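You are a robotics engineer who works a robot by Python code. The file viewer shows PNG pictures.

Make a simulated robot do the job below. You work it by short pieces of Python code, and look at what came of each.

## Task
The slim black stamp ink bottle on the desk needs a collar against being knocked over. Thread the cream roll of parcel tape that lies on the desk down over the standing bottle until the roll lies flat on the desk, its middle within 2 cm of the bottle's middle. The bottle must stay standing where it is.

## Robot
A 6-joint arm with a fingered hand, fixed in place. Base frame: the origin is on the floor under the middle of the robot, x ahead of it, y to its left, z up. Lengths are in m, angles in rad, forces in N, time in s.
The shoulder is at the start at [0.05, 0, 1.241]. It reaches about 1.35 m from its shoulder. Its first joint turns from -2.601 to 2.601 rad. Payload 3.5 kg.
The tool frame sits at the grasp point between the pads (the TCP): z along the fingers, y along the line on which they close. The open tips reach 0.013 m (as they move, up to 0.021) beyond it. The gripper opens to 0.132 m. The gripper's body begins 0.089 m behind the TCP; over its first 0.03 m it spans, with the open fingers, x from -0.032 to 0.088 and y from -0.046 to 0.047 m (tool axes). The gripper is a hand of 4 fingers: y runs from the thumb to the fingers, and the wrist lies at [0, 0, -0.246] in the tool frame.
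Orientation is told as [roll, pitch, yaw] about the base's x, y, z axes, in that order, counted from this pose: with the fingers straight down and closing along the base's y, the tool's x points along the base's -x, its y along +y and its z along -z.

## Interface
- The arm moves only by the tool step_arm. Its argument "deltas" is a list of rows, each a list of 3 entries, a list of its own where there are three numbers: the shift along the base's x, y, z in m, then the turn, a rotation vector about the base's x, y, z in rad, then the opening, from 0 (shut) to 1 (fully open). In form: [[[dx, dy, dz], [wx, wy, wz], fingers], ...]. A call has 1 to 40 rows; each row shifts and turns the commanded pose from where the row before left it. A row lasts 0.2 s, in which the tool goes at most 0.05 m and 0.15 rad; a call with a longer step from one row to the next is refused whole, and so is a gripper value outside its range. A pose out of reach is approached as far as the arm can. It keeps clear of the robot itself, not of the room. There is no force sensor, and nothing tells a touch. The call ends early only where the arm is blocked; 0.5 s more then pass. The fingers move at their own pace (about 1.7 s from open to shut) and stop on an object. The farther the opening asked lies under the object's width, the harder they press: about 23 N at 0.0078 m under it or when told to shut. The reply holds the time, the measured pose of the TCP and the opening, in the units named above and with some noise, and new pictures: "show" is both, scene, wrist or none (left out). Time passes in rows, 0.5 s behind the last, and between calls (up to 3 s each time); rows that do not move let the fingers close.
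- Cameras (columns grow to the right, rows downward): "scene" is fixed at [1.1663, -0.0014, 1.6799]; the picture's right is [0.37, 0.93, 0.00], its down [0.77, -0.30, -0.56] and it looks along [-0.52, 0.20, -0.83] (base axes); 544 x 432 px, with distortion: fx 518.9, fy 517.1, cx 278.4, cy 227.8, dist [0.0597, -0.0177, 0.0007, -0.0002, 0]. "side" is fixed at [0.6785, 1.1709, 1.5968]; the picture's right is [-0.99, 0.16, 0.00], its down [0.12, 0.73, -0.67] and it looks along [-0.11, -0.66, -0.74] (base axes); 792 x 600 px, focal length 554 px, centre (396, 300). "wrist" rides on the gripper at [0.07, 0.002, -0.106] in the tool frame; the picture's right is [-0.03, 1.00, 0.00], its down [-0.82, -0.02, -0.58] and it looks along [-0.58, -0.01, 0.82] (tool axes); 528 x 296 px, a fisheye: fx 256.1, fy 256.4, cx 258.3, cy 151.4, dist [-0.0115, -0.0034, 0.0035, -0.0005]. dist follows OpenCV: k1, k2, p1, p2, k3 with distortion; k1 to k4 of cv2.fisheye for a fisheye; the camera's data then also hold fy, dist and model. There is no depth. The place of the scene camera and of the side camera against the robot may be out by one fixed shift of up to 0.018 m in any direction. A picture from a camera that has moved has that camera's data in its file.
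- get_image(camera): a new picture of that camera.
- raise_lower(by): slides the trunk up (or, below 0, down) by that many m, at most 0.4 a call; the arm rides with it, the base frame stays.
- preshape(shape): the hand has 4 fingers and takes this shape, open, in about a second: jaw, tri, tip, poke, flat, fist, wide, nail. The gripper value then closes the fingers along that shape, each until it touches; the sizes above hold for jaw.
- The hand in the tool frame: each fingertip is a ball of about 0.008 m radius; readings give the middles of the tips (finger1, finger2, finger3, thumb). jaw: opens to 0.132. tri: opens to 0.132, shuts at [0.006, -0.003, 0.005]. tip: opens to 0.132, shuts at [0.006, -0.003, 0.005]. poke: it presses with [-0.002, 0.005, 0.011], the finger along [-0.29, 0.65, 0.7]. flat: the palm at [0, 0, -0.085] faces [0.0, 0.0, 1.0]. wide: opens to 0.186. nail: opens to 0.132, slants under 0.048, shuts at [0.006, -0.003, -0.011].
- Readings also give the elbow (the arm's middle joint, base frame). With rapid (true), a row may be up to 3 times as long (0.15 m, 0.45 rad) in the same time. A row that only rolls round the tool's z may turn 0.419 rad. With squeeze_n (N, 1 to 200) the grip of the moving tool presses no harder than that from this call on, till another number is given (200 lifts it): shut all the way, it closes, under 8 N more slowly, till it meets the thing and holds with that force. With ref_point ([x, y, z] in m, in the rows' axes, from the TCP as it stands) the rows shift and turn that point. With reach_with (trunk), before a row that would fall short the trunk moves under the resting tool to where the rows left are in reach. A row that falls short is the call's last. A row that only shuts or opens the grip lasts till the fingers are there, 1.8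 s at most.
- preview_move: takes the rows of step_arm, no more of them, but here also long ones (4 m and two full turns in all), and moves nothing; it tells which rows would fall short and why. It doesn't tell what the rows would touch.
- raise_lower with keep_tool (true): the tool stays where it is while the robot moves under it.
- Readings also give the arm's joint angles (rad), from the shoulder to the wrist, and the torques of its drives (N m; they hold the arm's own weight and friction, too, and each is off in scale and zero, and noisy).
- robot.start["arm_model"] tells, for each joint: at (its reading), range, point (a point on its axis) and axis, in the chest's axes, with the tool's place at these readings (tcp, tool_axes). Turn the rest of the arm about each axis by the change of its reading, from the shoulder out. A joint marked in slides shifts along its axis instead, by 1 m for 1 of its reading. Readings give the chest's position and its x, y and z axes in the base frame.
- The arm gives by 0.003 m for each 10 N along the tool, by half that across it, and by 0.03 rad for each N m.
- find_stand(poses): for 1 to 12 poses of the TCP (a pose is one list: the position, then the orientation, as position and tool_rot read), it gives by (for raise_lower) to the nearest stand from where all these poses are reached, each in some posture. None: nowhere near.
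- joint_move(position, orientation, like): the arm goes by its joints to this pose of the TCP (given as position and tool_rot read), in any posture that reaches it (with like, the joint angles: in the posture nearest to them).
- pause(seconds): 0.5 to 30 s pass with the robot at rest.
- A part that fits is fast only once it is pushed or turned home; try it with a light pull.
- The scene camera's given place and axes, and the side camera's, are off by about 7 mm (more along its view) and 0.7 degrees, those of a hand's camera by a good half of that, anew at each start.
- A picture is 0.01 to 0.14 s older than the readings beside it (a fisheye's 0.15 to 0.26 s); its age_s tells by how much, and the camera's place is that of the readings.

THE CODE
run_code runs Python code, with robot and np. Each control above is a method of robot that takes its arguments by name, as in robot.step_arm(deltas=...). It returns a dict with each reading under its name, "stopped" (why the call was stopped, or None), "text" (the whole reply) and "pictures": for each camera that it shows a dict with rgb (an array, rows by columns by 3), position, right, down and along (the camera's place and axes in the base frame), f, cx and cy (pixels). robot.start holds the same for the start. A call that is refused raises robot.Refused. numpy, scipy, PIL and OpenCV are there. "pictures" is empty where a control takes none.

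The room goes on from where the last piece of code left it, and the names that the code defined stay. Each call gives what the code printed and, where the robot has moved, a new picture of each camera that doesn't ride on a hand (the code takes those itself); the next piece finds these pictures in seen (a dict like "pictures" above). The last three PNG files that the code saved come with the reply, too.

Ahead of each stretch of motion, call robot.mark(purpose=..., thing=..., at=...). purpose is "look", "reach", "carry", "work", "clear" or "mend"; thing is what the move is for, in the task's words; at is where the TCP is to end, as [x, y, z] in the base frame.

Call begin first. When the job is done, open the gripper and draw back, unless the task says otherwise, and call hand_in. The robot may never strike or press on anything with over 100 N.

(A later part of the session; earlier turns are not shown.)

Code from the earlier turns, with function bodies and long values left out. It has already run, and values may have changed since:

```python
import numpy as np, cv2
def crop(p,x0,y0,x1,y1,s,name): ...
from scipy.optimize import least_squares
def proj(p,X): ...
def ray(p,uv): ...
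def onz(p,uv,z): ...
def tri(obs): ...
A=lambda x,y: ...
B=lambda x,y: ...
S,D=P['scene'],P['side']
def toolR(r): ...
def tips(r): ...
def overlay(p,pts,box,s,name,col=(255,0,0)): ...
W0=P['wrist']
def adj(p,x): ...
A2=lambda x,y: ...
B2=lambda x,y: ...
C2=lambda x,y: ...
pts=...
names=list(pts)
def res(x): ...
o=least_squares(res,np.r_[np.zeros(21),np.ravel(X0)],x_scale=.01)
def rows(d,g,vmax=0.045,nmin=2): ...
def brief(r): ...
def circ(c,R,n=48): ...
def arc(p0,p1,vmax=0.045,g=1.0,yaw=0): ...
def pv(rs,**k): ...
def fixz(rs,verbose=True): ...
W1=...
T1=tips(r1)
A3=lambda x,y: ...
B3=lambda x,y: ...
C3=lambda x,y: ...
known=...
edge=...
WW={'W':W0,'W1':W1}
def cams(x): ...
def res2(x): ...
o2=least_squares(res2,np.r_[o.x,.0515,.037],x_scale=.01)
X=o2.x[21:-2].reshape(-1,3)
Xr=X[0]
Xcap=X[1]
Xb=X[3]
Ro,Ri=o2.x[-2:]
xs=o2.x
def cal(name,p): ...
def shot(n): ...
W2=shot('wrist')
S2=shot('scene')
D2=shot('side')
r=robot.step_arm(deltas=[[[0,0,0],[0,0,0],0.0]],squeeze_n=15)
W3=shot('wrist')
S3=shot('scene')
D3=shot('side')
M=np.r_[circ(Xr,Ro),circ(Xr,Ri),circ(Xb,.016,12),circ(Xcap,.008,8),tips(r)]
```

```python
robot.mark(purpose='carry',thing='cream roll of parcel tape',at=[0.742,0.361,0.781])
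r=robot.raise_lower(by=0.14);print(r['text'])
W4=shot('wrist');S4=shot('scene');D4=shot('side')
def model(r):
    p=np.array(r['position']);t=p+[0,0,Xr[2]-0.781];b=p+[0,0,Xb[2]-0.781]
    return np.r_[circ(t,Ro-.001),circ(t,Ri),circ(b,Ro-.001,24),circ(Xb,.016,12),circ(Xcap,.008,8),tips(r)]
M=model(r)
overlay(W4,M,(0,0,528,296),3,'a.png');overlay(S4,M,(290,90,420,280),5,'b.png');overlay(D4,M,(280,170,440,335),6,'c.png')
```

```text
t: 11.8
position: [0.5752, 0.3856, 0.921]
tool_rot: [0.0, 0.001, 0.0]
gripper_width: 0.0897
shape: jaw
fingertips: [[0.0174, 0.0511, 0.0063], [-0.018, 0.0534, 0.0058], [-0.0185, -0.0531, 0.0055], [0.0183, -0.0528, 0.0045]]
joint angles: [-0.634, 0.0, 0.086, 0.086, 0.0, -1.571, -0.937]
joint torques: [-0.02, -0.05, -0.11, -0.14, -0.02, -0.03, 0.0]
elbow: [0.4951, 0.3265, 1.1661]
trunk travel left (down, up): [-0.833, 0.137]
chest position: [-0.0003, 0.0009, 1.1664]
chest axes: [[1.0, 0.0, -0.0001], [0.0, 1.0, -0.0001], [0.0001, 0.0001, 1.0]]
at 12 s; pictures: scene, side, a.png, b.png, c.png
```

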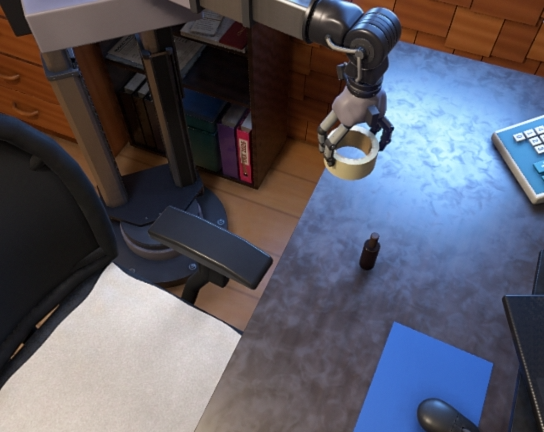

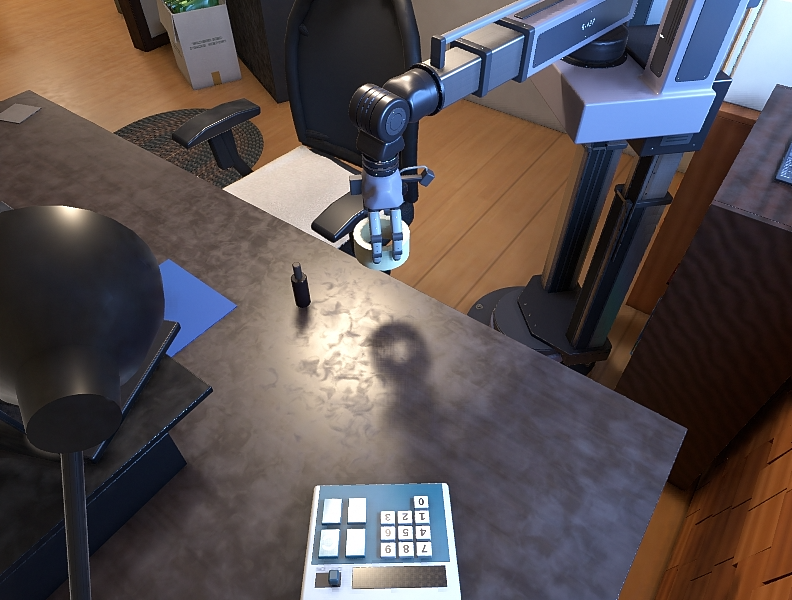

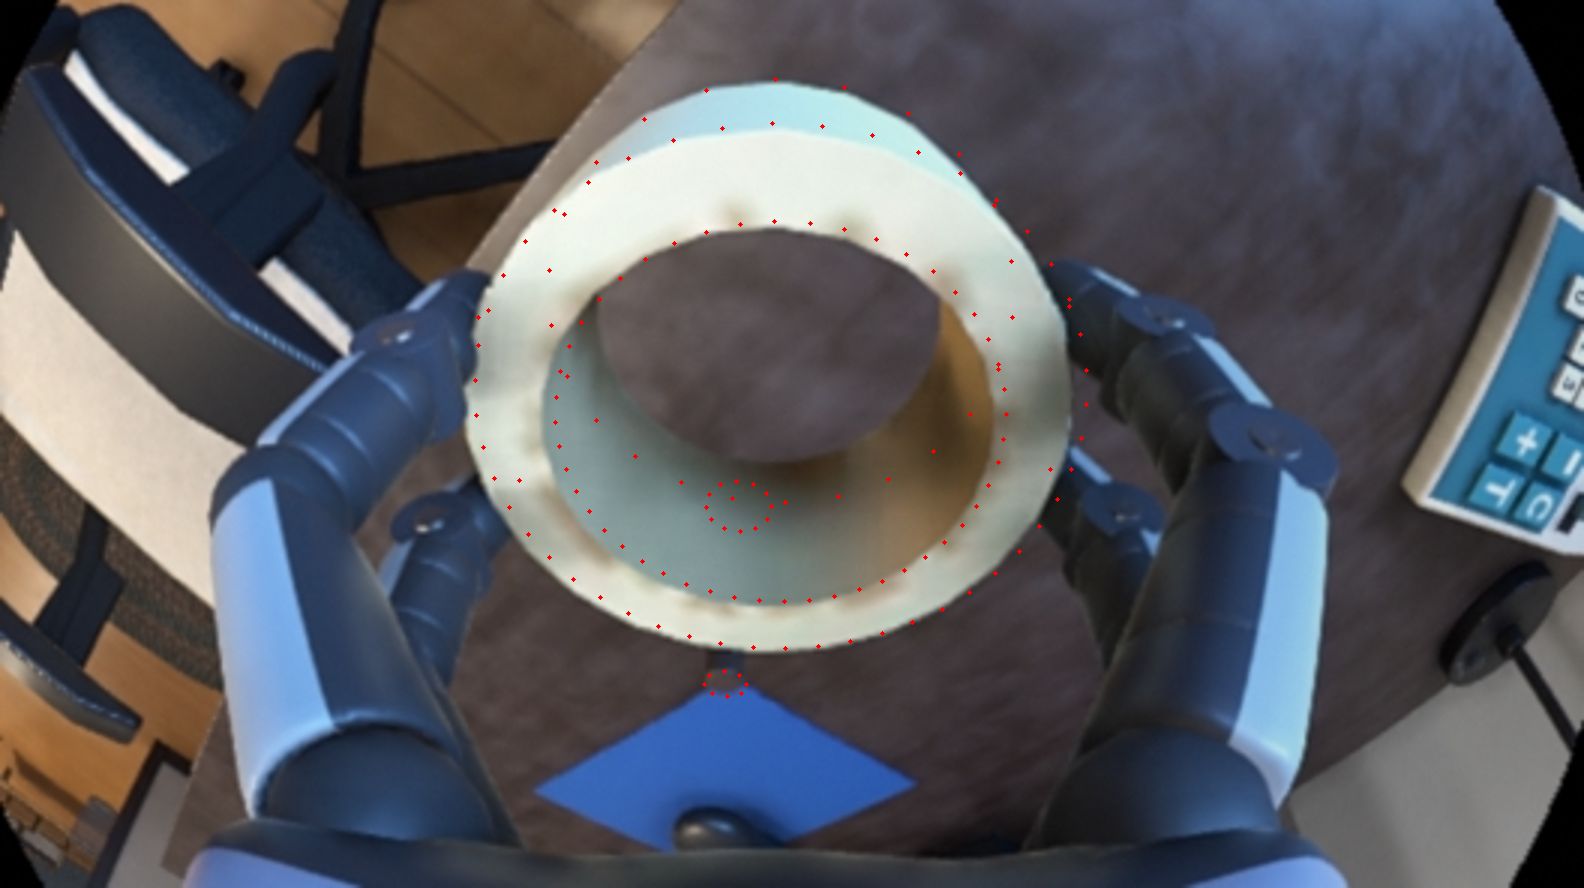

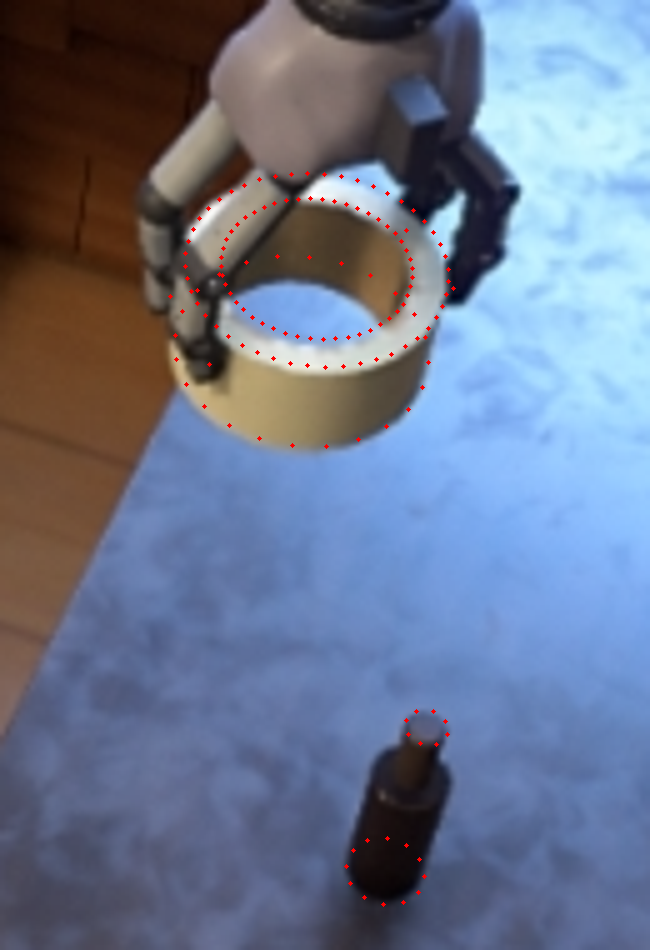

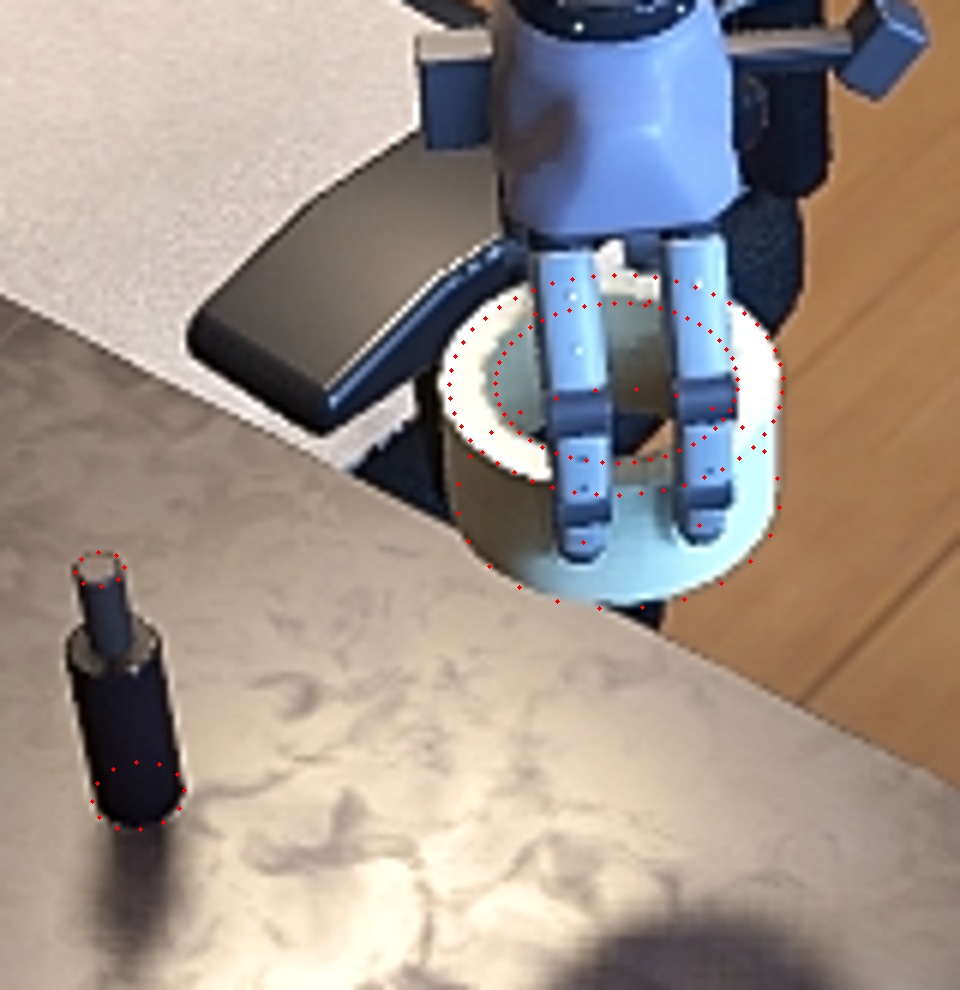

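```python
d=np.array([0.7412,0.3625,0])-np.array(r['position']);d[2]=0
rs0=rows(d,0.0,0.032)
rs=fixz(rs0)
if rs:
    robot.mark(purpose='carry',thing='cream roll of parcel tape',at=[0.741,0.3625,0.781])
    r=robot.step_arm(deltas=rs);print(r['text'])
    W5=shot('wrist');S5=shot('scene');D5=shot('side')
    M=model(r)
    overlay(W5,M,(0,0,528,296),3,'a.png');overlay(S5,M,(330,130,440,280),6,'b.png');overlay(D5,M,(240,170,360,320),6,'c.png')
```

```text
base ok True dz ok [-0.001, -0.0005, 0.0, 0.0005, 0.001, 0.0015, 0.002, 0.0025]
t: 13.5
position: [0.6856, 0.3686, 0.921]
tool_rot: [0.0, 0.001, 0.0]
gripper_width: 0.0896
shape: jaw
fingertips: [[0.0174, 0.0511, 0.0063], [-0.018, 0.0534, 0.0058], [-0.0185, -0.0531, 0.0055], [0.0183, -0.0528, 0.0045]]
joint angles: [-0.527, 0.0, 0.127, 0.127, 0.0, -1.571, -1.044]
joint torques: [-0.61, -0.06, -0.34, -0.38, -0.08, 0.05, 0.05]
elbow: [0.5972, 0.3171, 1.1696]
out of reach, approached as far as the arm can: row 6 (row 6: the arm can't take that pose from this posture; short by 0.027 m and 0.0 rad)
joints allow a turn about the tool's z of: [4.014, -1.92]
trunk travel left (down, up): [-0.833, 0.137]
chest position: [-0.0002, -0.0005, 1.1672]
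chest axes: [[1.0, 0.0, -0.0002], [0.0, 1.0, 0.0], [0.0002, 0.0, 1.0]]
at 13 s; pictures: scene, side, a.png, b.png, c.png
```

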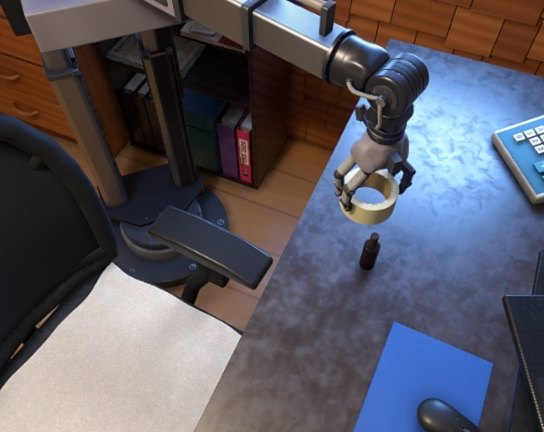

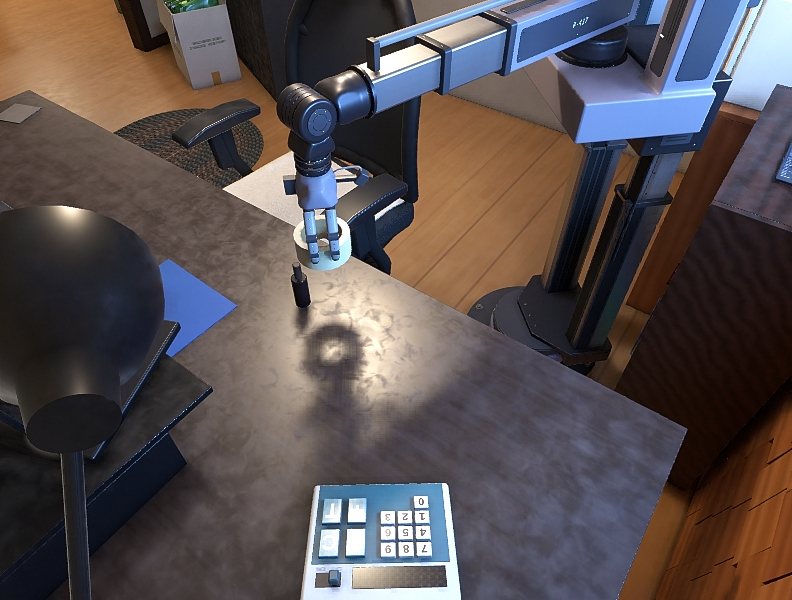

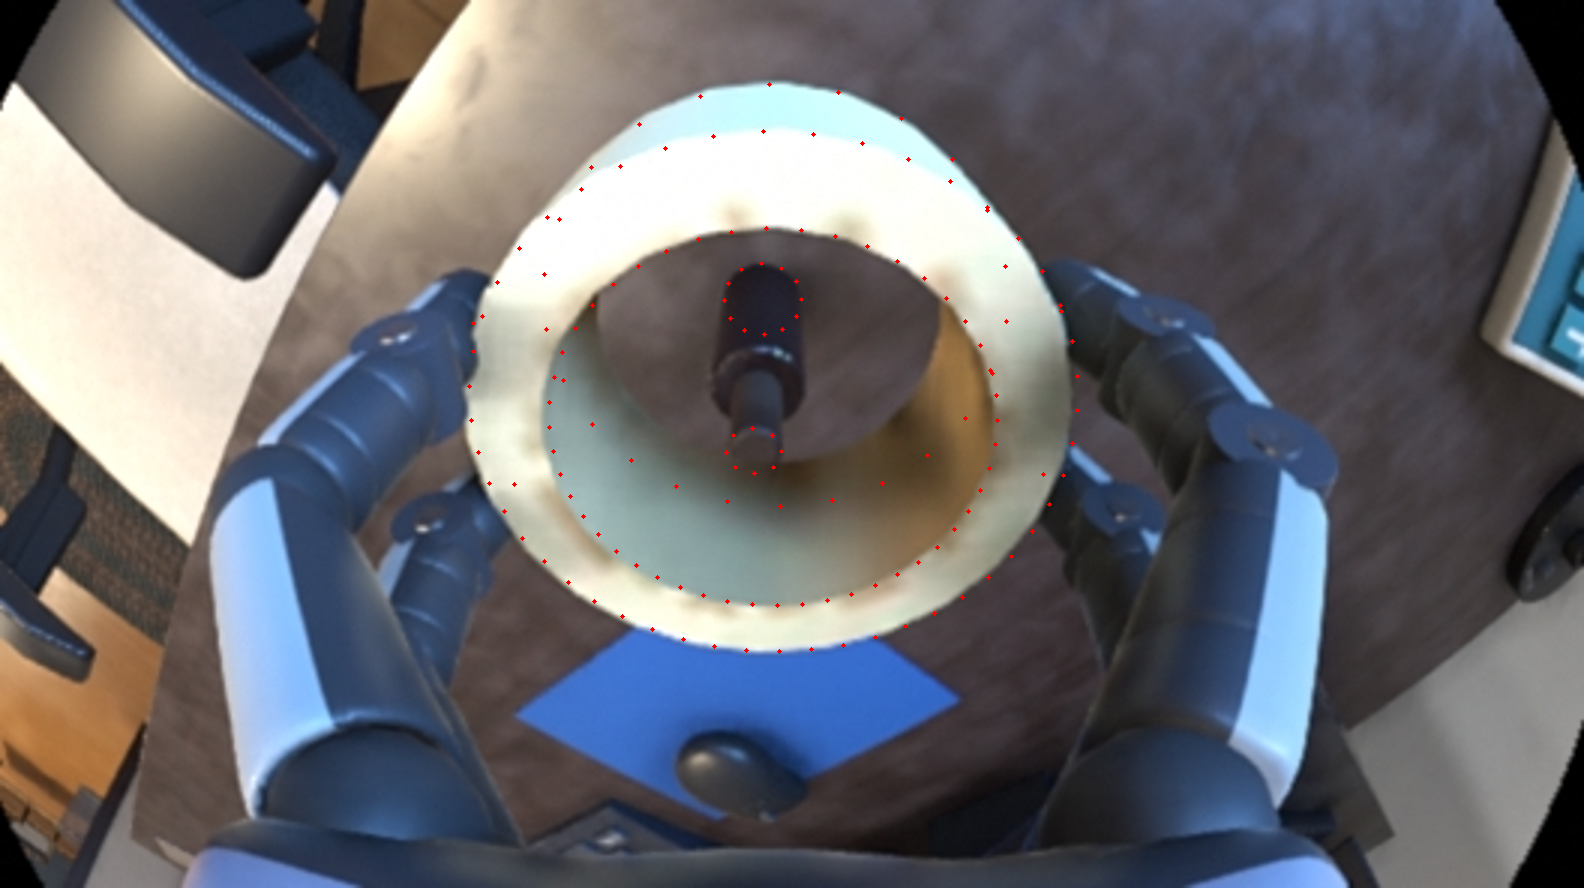

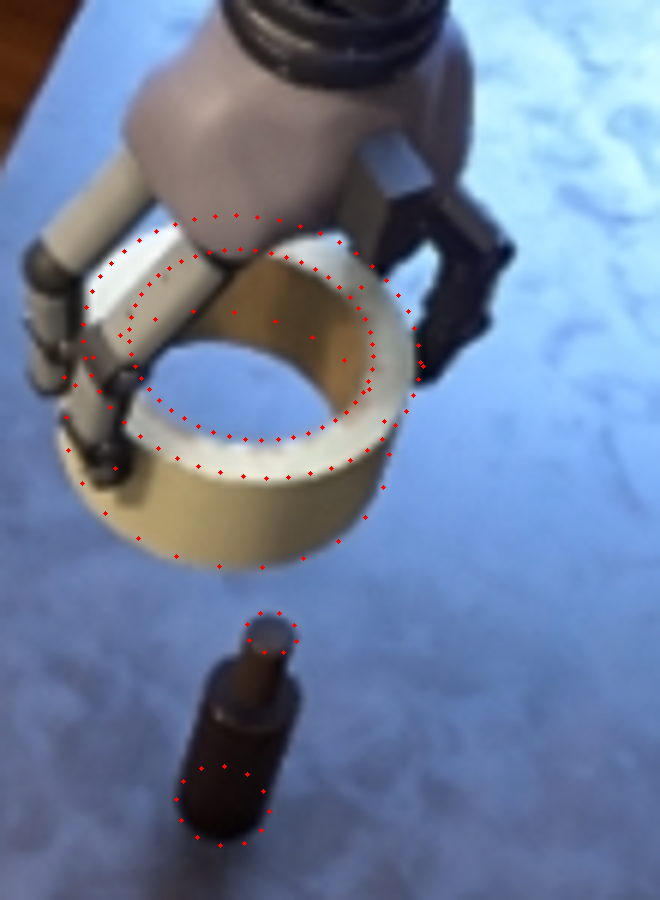

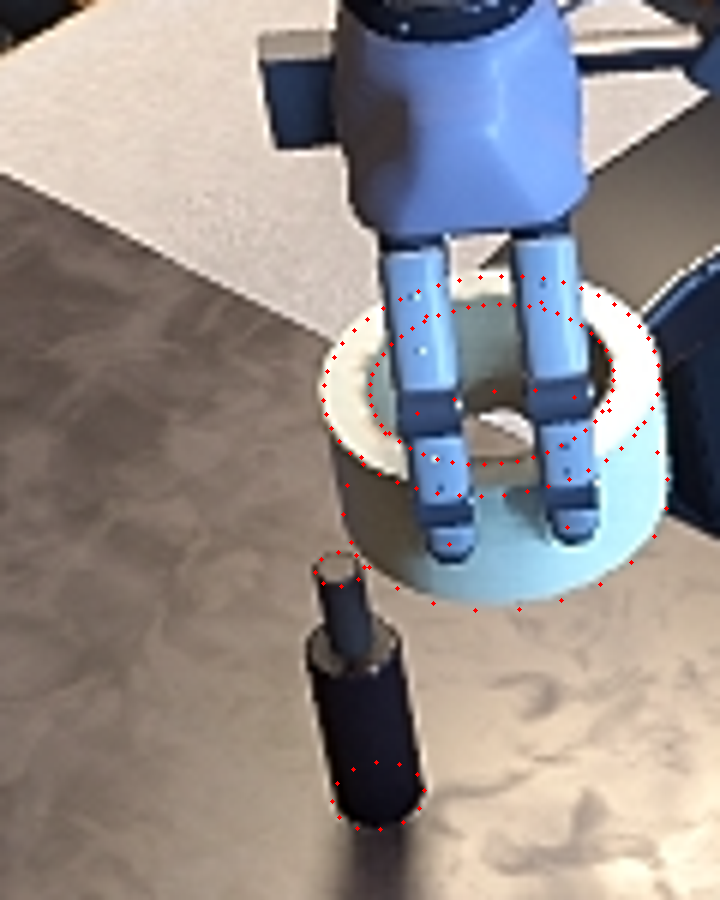

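```python
d=np.array([0.7415,0.3618,0])-np.array(r['position']);d[2]=0
rs0=rows(d,0.0,0.03);print(len(rs0))
rs=fixz(rs0)
if rs:
    robot.mark(purpose='carry',thing='cream roll of parcel tape',at=[0.7415,0.3618,0.781])
    r=robot.step_arm(deltas=rs);print(r['text'])
    W5=shot('wrist');S5=shot('scene');D5=shot('side')
    M=model(r)
    overlay(W5,M,(0,0,528,296),3,'a.png');overlay(S5,M,(330,130,440,280),6,'b.png');overlay(D5,M,(240,170,360,320),6,'c.png')
```

```text
2
base ok True dz ok [-0.002, -0.0015, -0.001, -0.0005, 0.0, 0.0005, 0.001, 0.0015, 0.002, 0.0025]
t: 14.4
position: [0.7327, 0.3634, 0.9211]
tool_rot: [0.0, 0.003, 0.0]
gripper_width: 0.0896
shape: jaw
fingertips: [[0.0174, 0.0511, 0.0063], [-0.018, 0.0534, 0.0058], [-0.0185, -0.0531, 0.0055], [0.0183, -0.0528, 0.0045]]
joint angles: [-0.489, 0.0, 0.147, 0.147, 0.0, -1.573, -1.082]
joint torques: [-0.47, -0.08, 0.26, 0.16, -0.09, 0.08, 0.05]
elbow: [0.6471, 0.3155, 1.1678]
out of reach, approached as far as the arm can: row 2 (row 2: the arm can't take that pose from this posture; short by 0.01 m and 0.0 rad)
joints allow a turn about the tool's z of: [4.014, -1.92]
trunk travel left (down, up): [-0.833, 0.137]
chest position: [-0.0004, -0.0005, 1.1672]
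chest axes: [[1.0, 0.0, 0.0], [0.0, 1.0, 0.0], [0.0, 0.0, 1.0]]
at 14 s; pictures: scene, side, a.png, b.png, c.png
```

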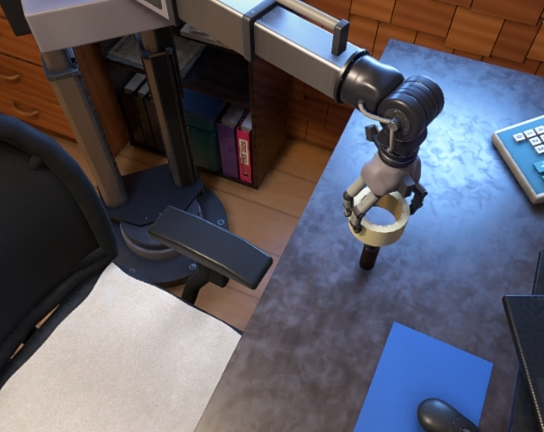

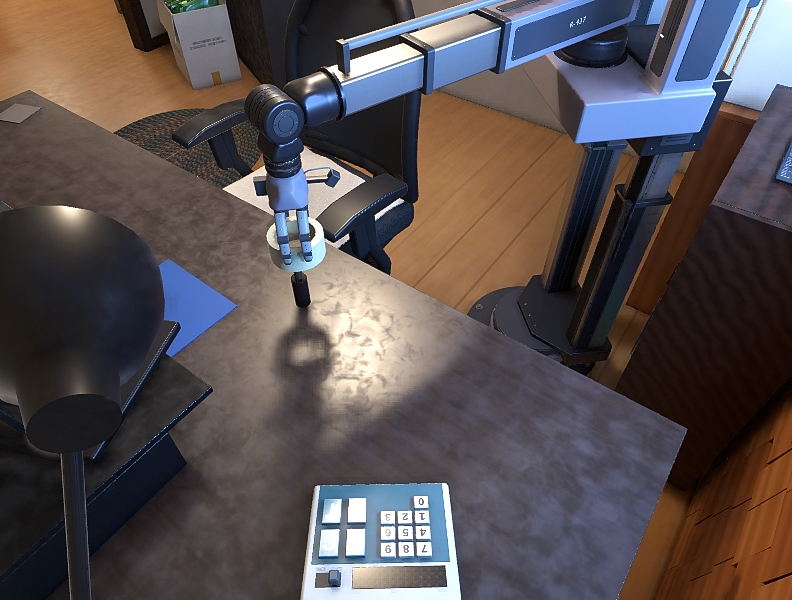

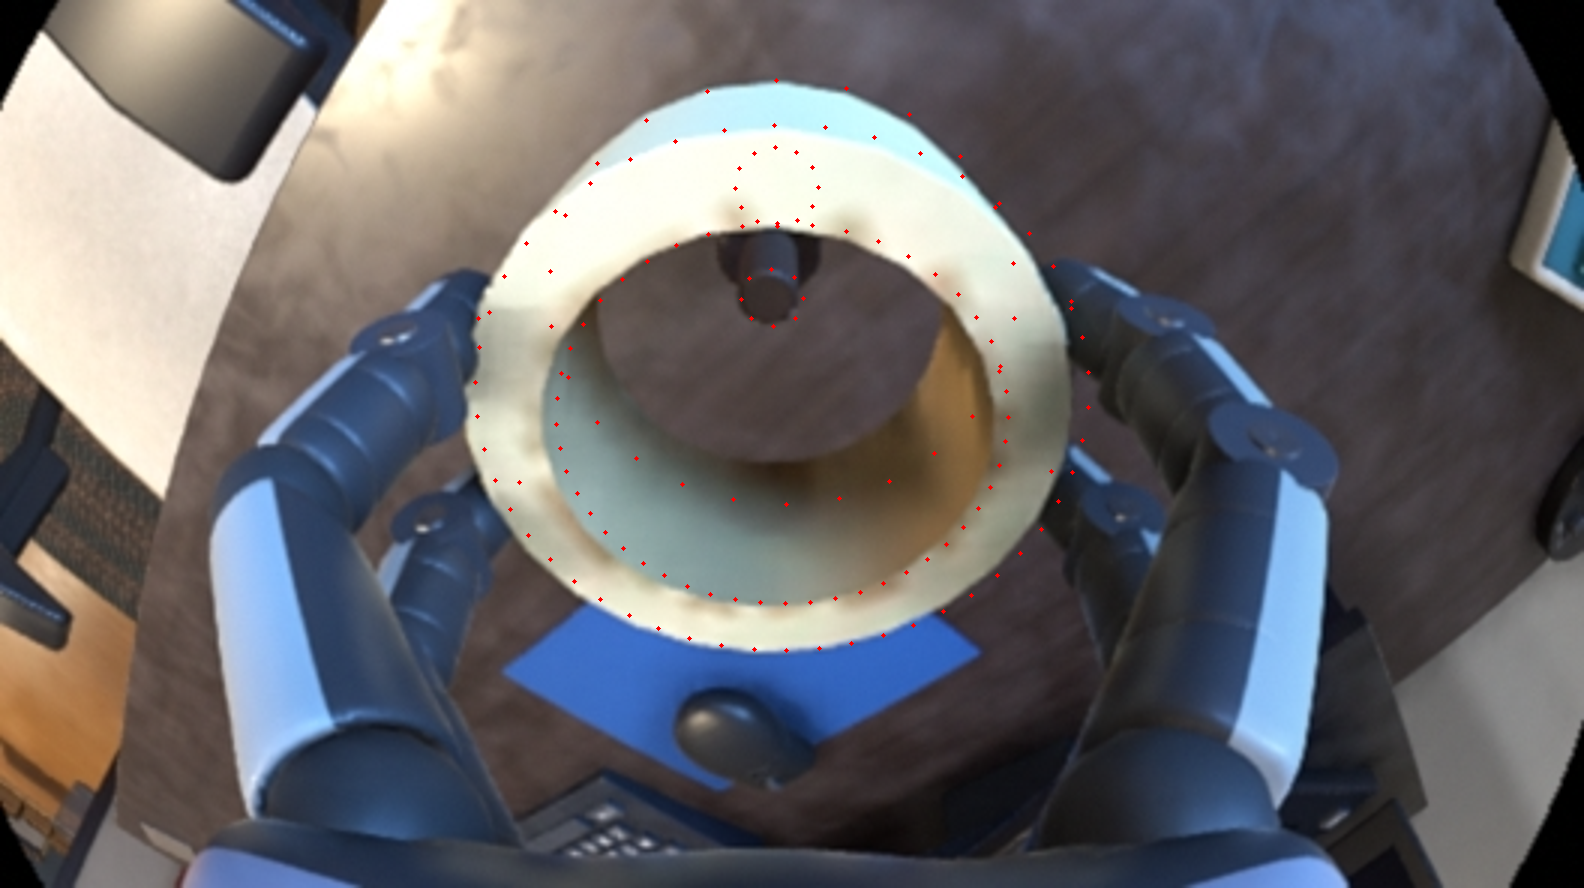

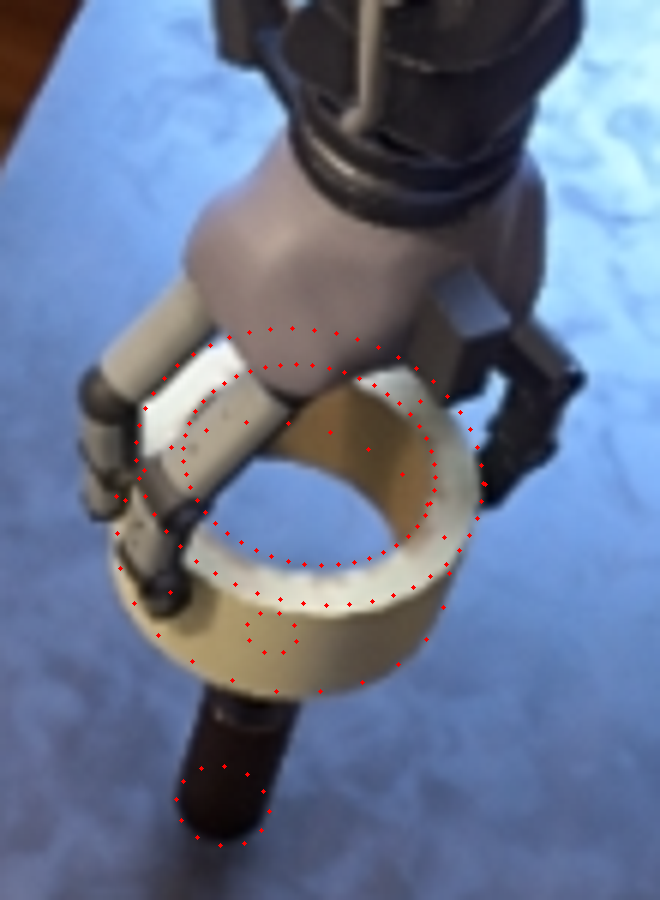

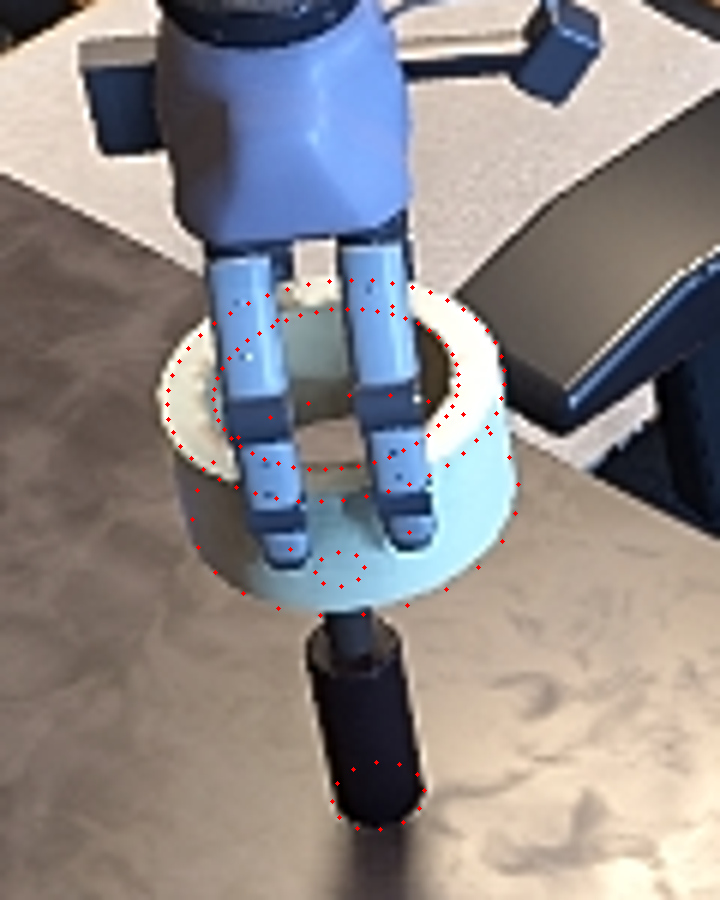

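```python
rs=[[[0.0075,-0.001,0.0005],[0,0,0],0.0]]
print(pv(rs))
robot.mark(purpose='carry',thing='cream roll of parcel tape',at=[0.7405,0.3622,0.781])
r=robot.step_arm(deltas=rs);print(r['text'])
W5=shot('wrist');S5=shot('scene');D5=shot('side')
M=model(r)
overlay(W5,M,(0,0,528,296),3,'a.png');overlay(S5,M,(330,130,440,280),6,'b.png');overlay(D5,M,(240,170,360,320),6,'c.png')
```

```text
every row is in reach
t: 15.1
position: [0.7413, 0.363, 0.9222]
tool_rot: [0.0, 0.001, 0.0]
gripper_width: 0.0896
shape: jaw
fingertips: [[0.0174, 0.0511, 0.0063], [-0.018, 0.0534, 0.0058], [-0.0185, -0.0531, 0.0055], [0.0183, -0.0528, 0.0045]]
joint angles: [-0.483, 0.0, 0.15, 0.15, 0.0, -1.571, -1.087]
joint torques: [-0.49, -0.06, -0.11, -0.2, -0.03, -0.01, 0.0]
elbow: [0.6519, 0.3152, 1.169]
joints allow a turn about the tool's z of: [4.014, -1.92]
trunk travel left (down, up): [-0.833, 0.137]
chest position: [-0.0004, -0.0004, 1.1672]
chest axes: [[1.0, 0.0, 0.0], [0.0, 1.0, -0.0001], [0.0, 0.0001, 1.0]]
at 15 s; pictures: scene, side, a.png, b.png, c.png
```

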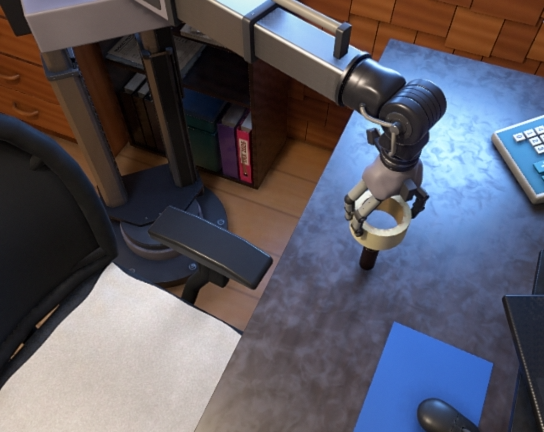

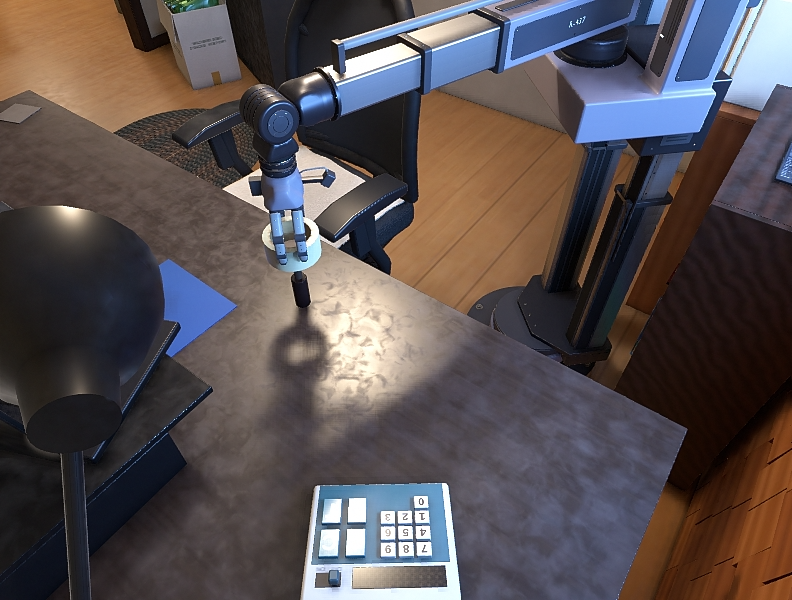

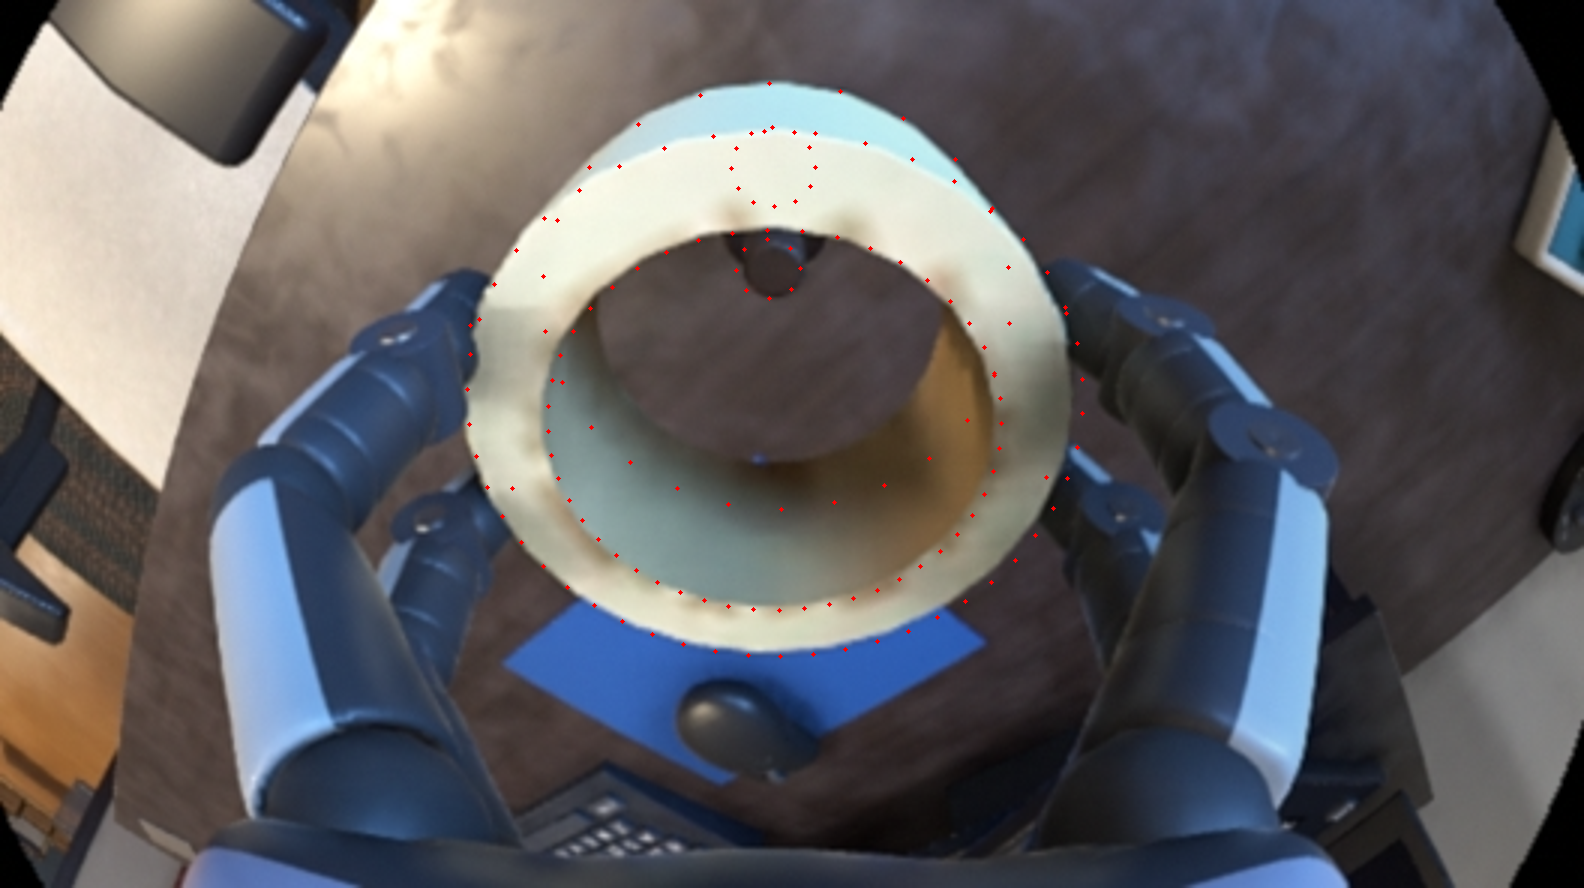

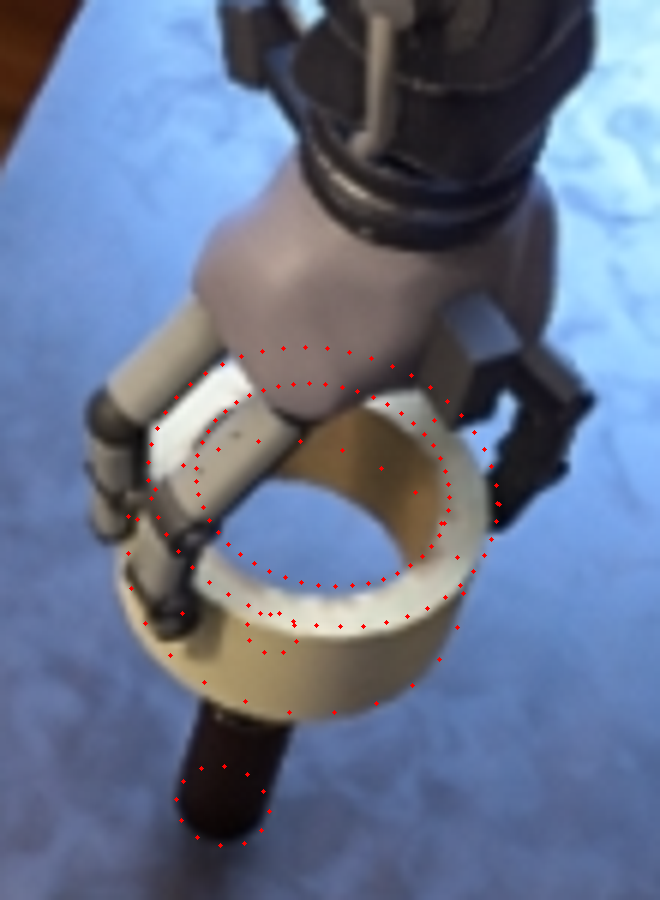

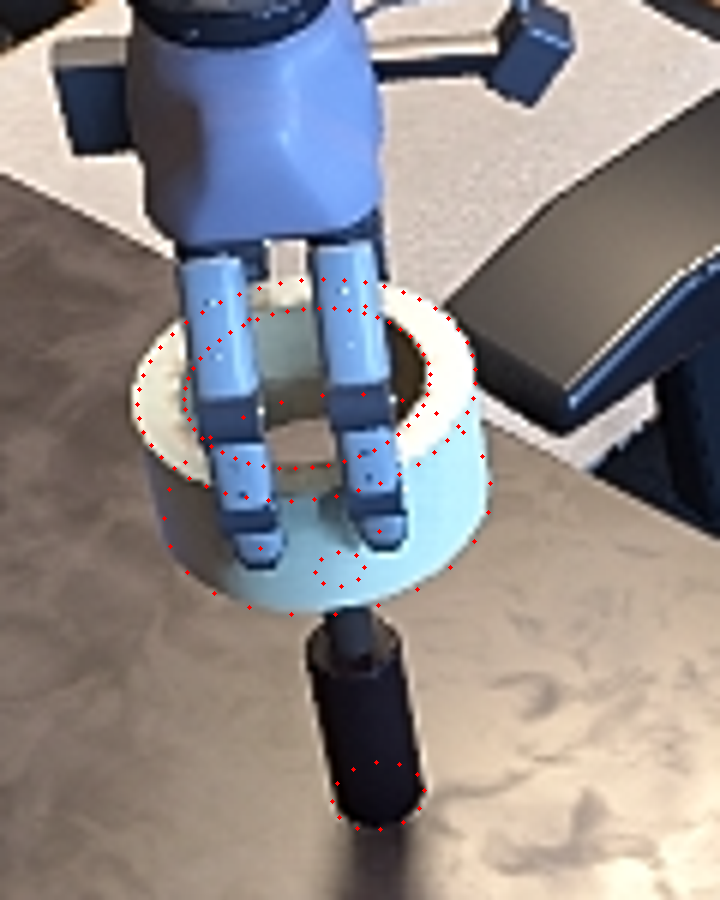

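```python
robot.mark(purpose='carry',thing='cream roll of parcel tape',at=[0.741,0.363,0.781])
r=robot.raise_lower(by=-0.127);print(r['text'])
W6=shot('wrist');S6=shot('scene');D6=shot('side')
M=model(r)
overlay(W6,M,(0,0,528,296),3,'a.png');overlay(S6,M,(325,170,425,300),7,'b.png');overlay(D6,M,(250,210,350,335),7,'c.png')
```

```text
t: 17.1
position: [0.7407, 0.3618, 0.7951]
tool_rot: [0.0, 0.001, 0.0]
gripper_width: 0.0896
shape: jaw
fingertips: [[0.0174, 0.0511, 0.0063], [-0.018, 0.0534, 0.0058], [-0.0185, -0.0531, 0.0055], [0.0173, -0.0528, 0.0061]]
joint angles: [-0.482, 0.0, 0.15, 0.15, 0.0, -1.571, -1.089]
joint torques: [0.08, -0.05, -0.06, -0.11, 0.0, -0.03, 0.01]
elbow: [0.6526, 0.3142, 1.0399]
trunk travel left (down, up): [-0.706, 0.264]
chest position: [-0.0001, 0.0008, 1.0411]
chest axes: [[1.0, 0.0, -0.0001], [0.0, 1.0, -0.0001], [0.0001, 0.0001, 1.0]]
at 17 s; pictures: scene, side, a.png, b.png, c.png
```

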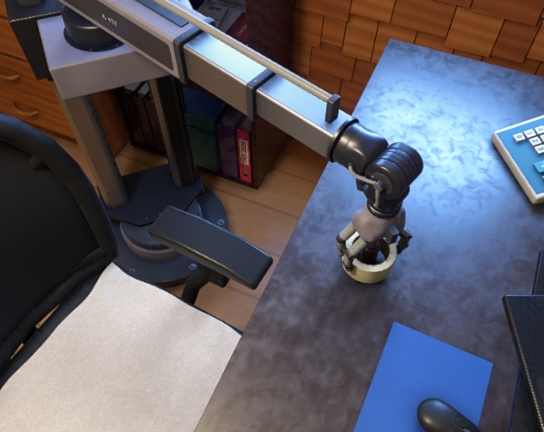

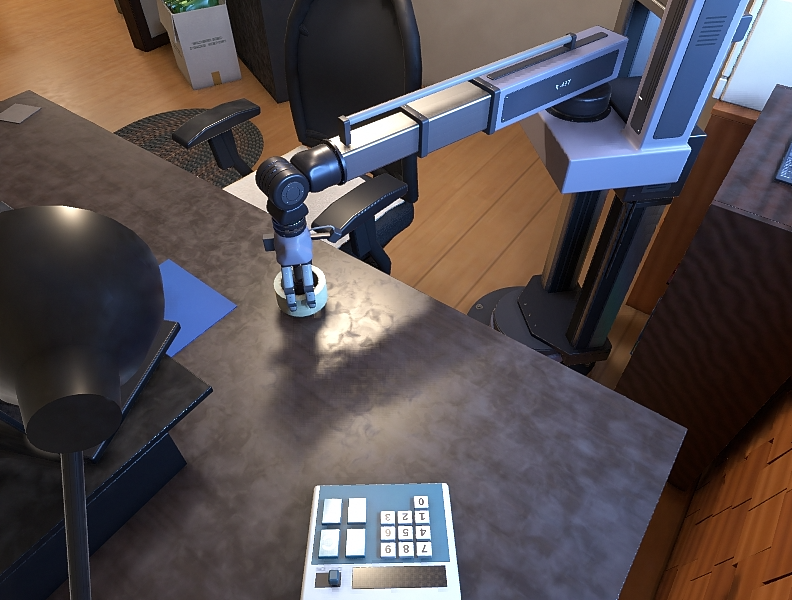

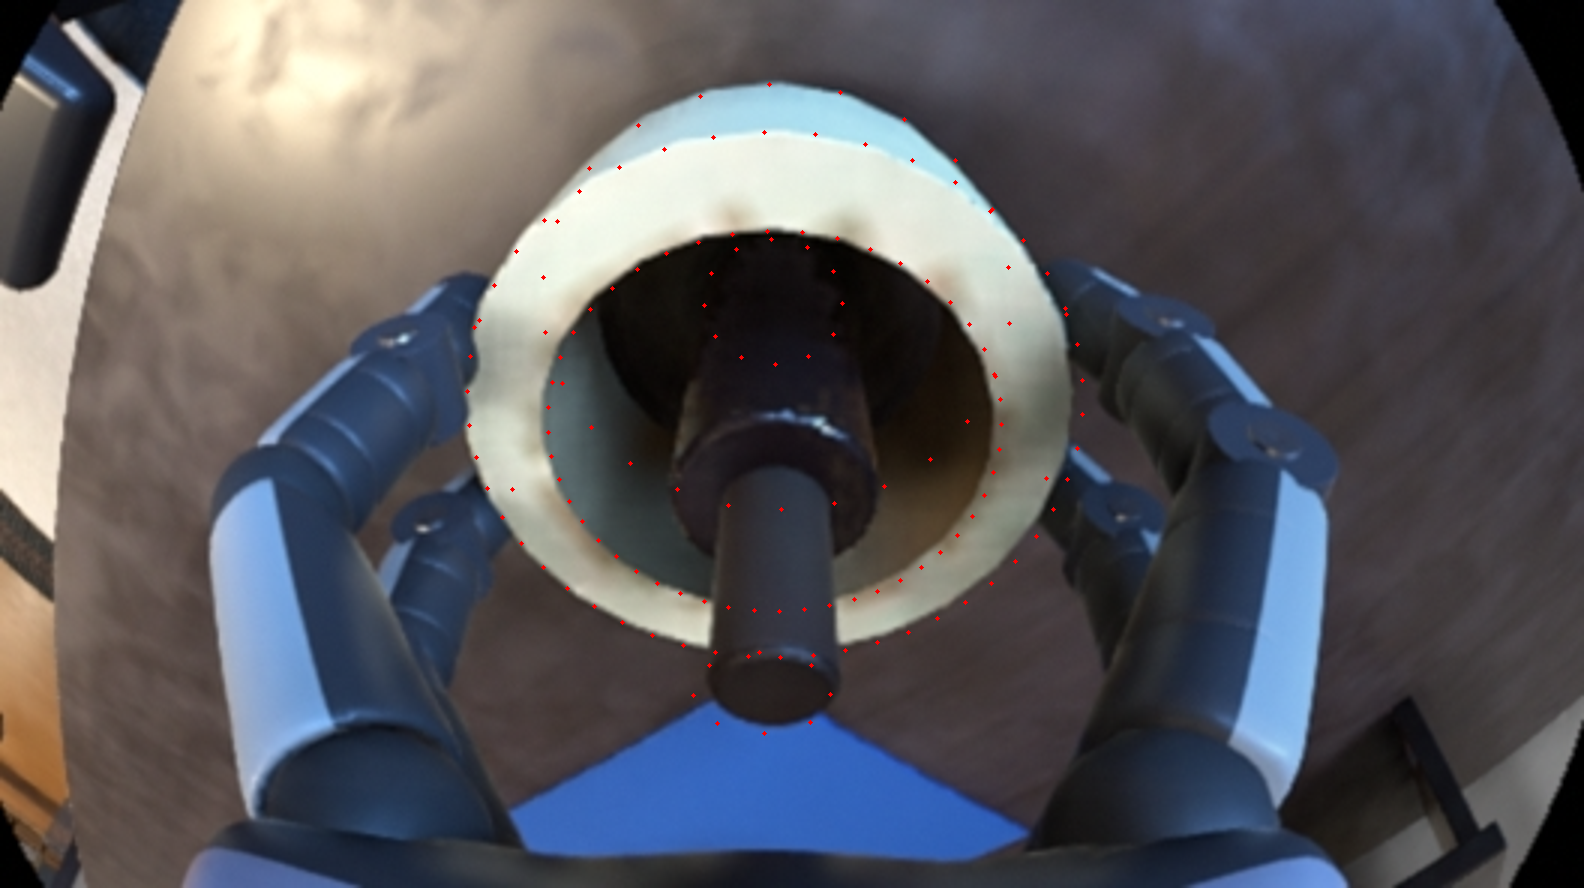

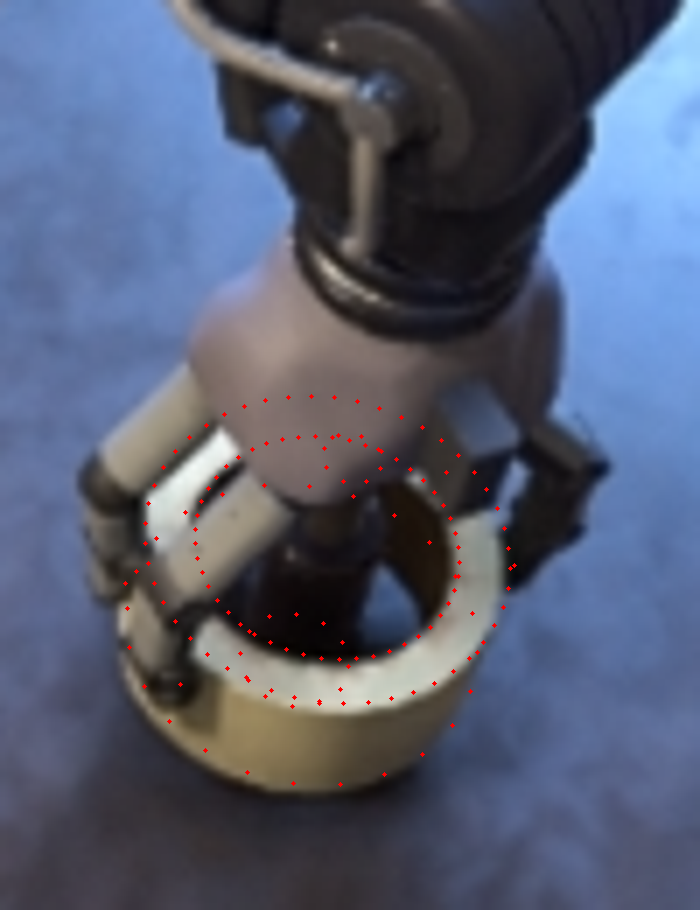

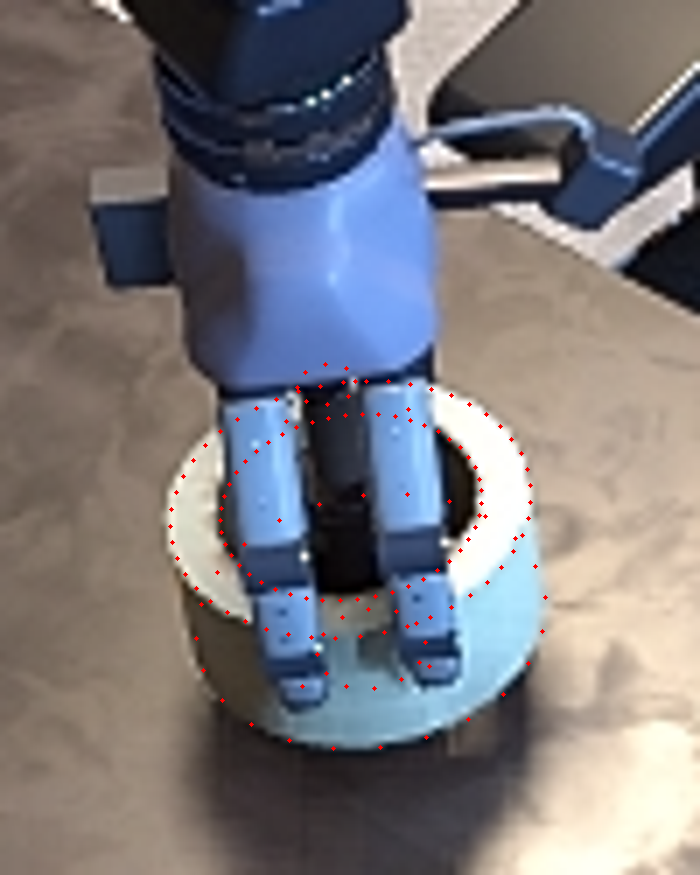

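```python
robot.mark(purpose='carry',thing='cream roll of parcel tape',at=[0.741,0.362,0.781])
r=robot.raise_lower(by=-0.0143);print(r['text'])
W7=shot('wrist');S7=shot('scene');D7=shot('side')
M=model(r)
overlay(W7,M,(0,0,528,296),3,'a.png');overlay(S7,M,(325,170,425,300),7,'b.png');overlay(D7,M,(250,210,350,335),7,'c.png')
```

```text
t: 18.0
position: [0.7405, 0.3627, 0.7804]
tool_rot: [0.0, 0.001, 0.0]
gripper_width: 0.0893
shape: jaw
fingertips: [[0.0174, 0.0511, 0.0063], [-0.0177, 0.0525, 0.0056], [-0.018, -0.0531, 0.0051], [0.0181, -0.0529, 0.0047]]
joint angles: [-0.483, 0.0, 0.15, 0.15, 0.0, -1.571, -1.087]
joint torques: [-0.09, -0.05, -0.67, -0.43, 0.07, -0.13, -0.01]
elbow: [0.6521, 0.3151, 1.0234]
trunk travel left (down, up): [-0.691, 0.279]
chest position: [0.0003, -0.0009, 1.0262]
chest axes: [[1.0, 0.0, 0.0003], [0.0, 1.0, 0.0002], [-0.0003, -0.0002, 1.0]]
at 18 s; pictures: scene, side, a.png, b.png, c.png
```

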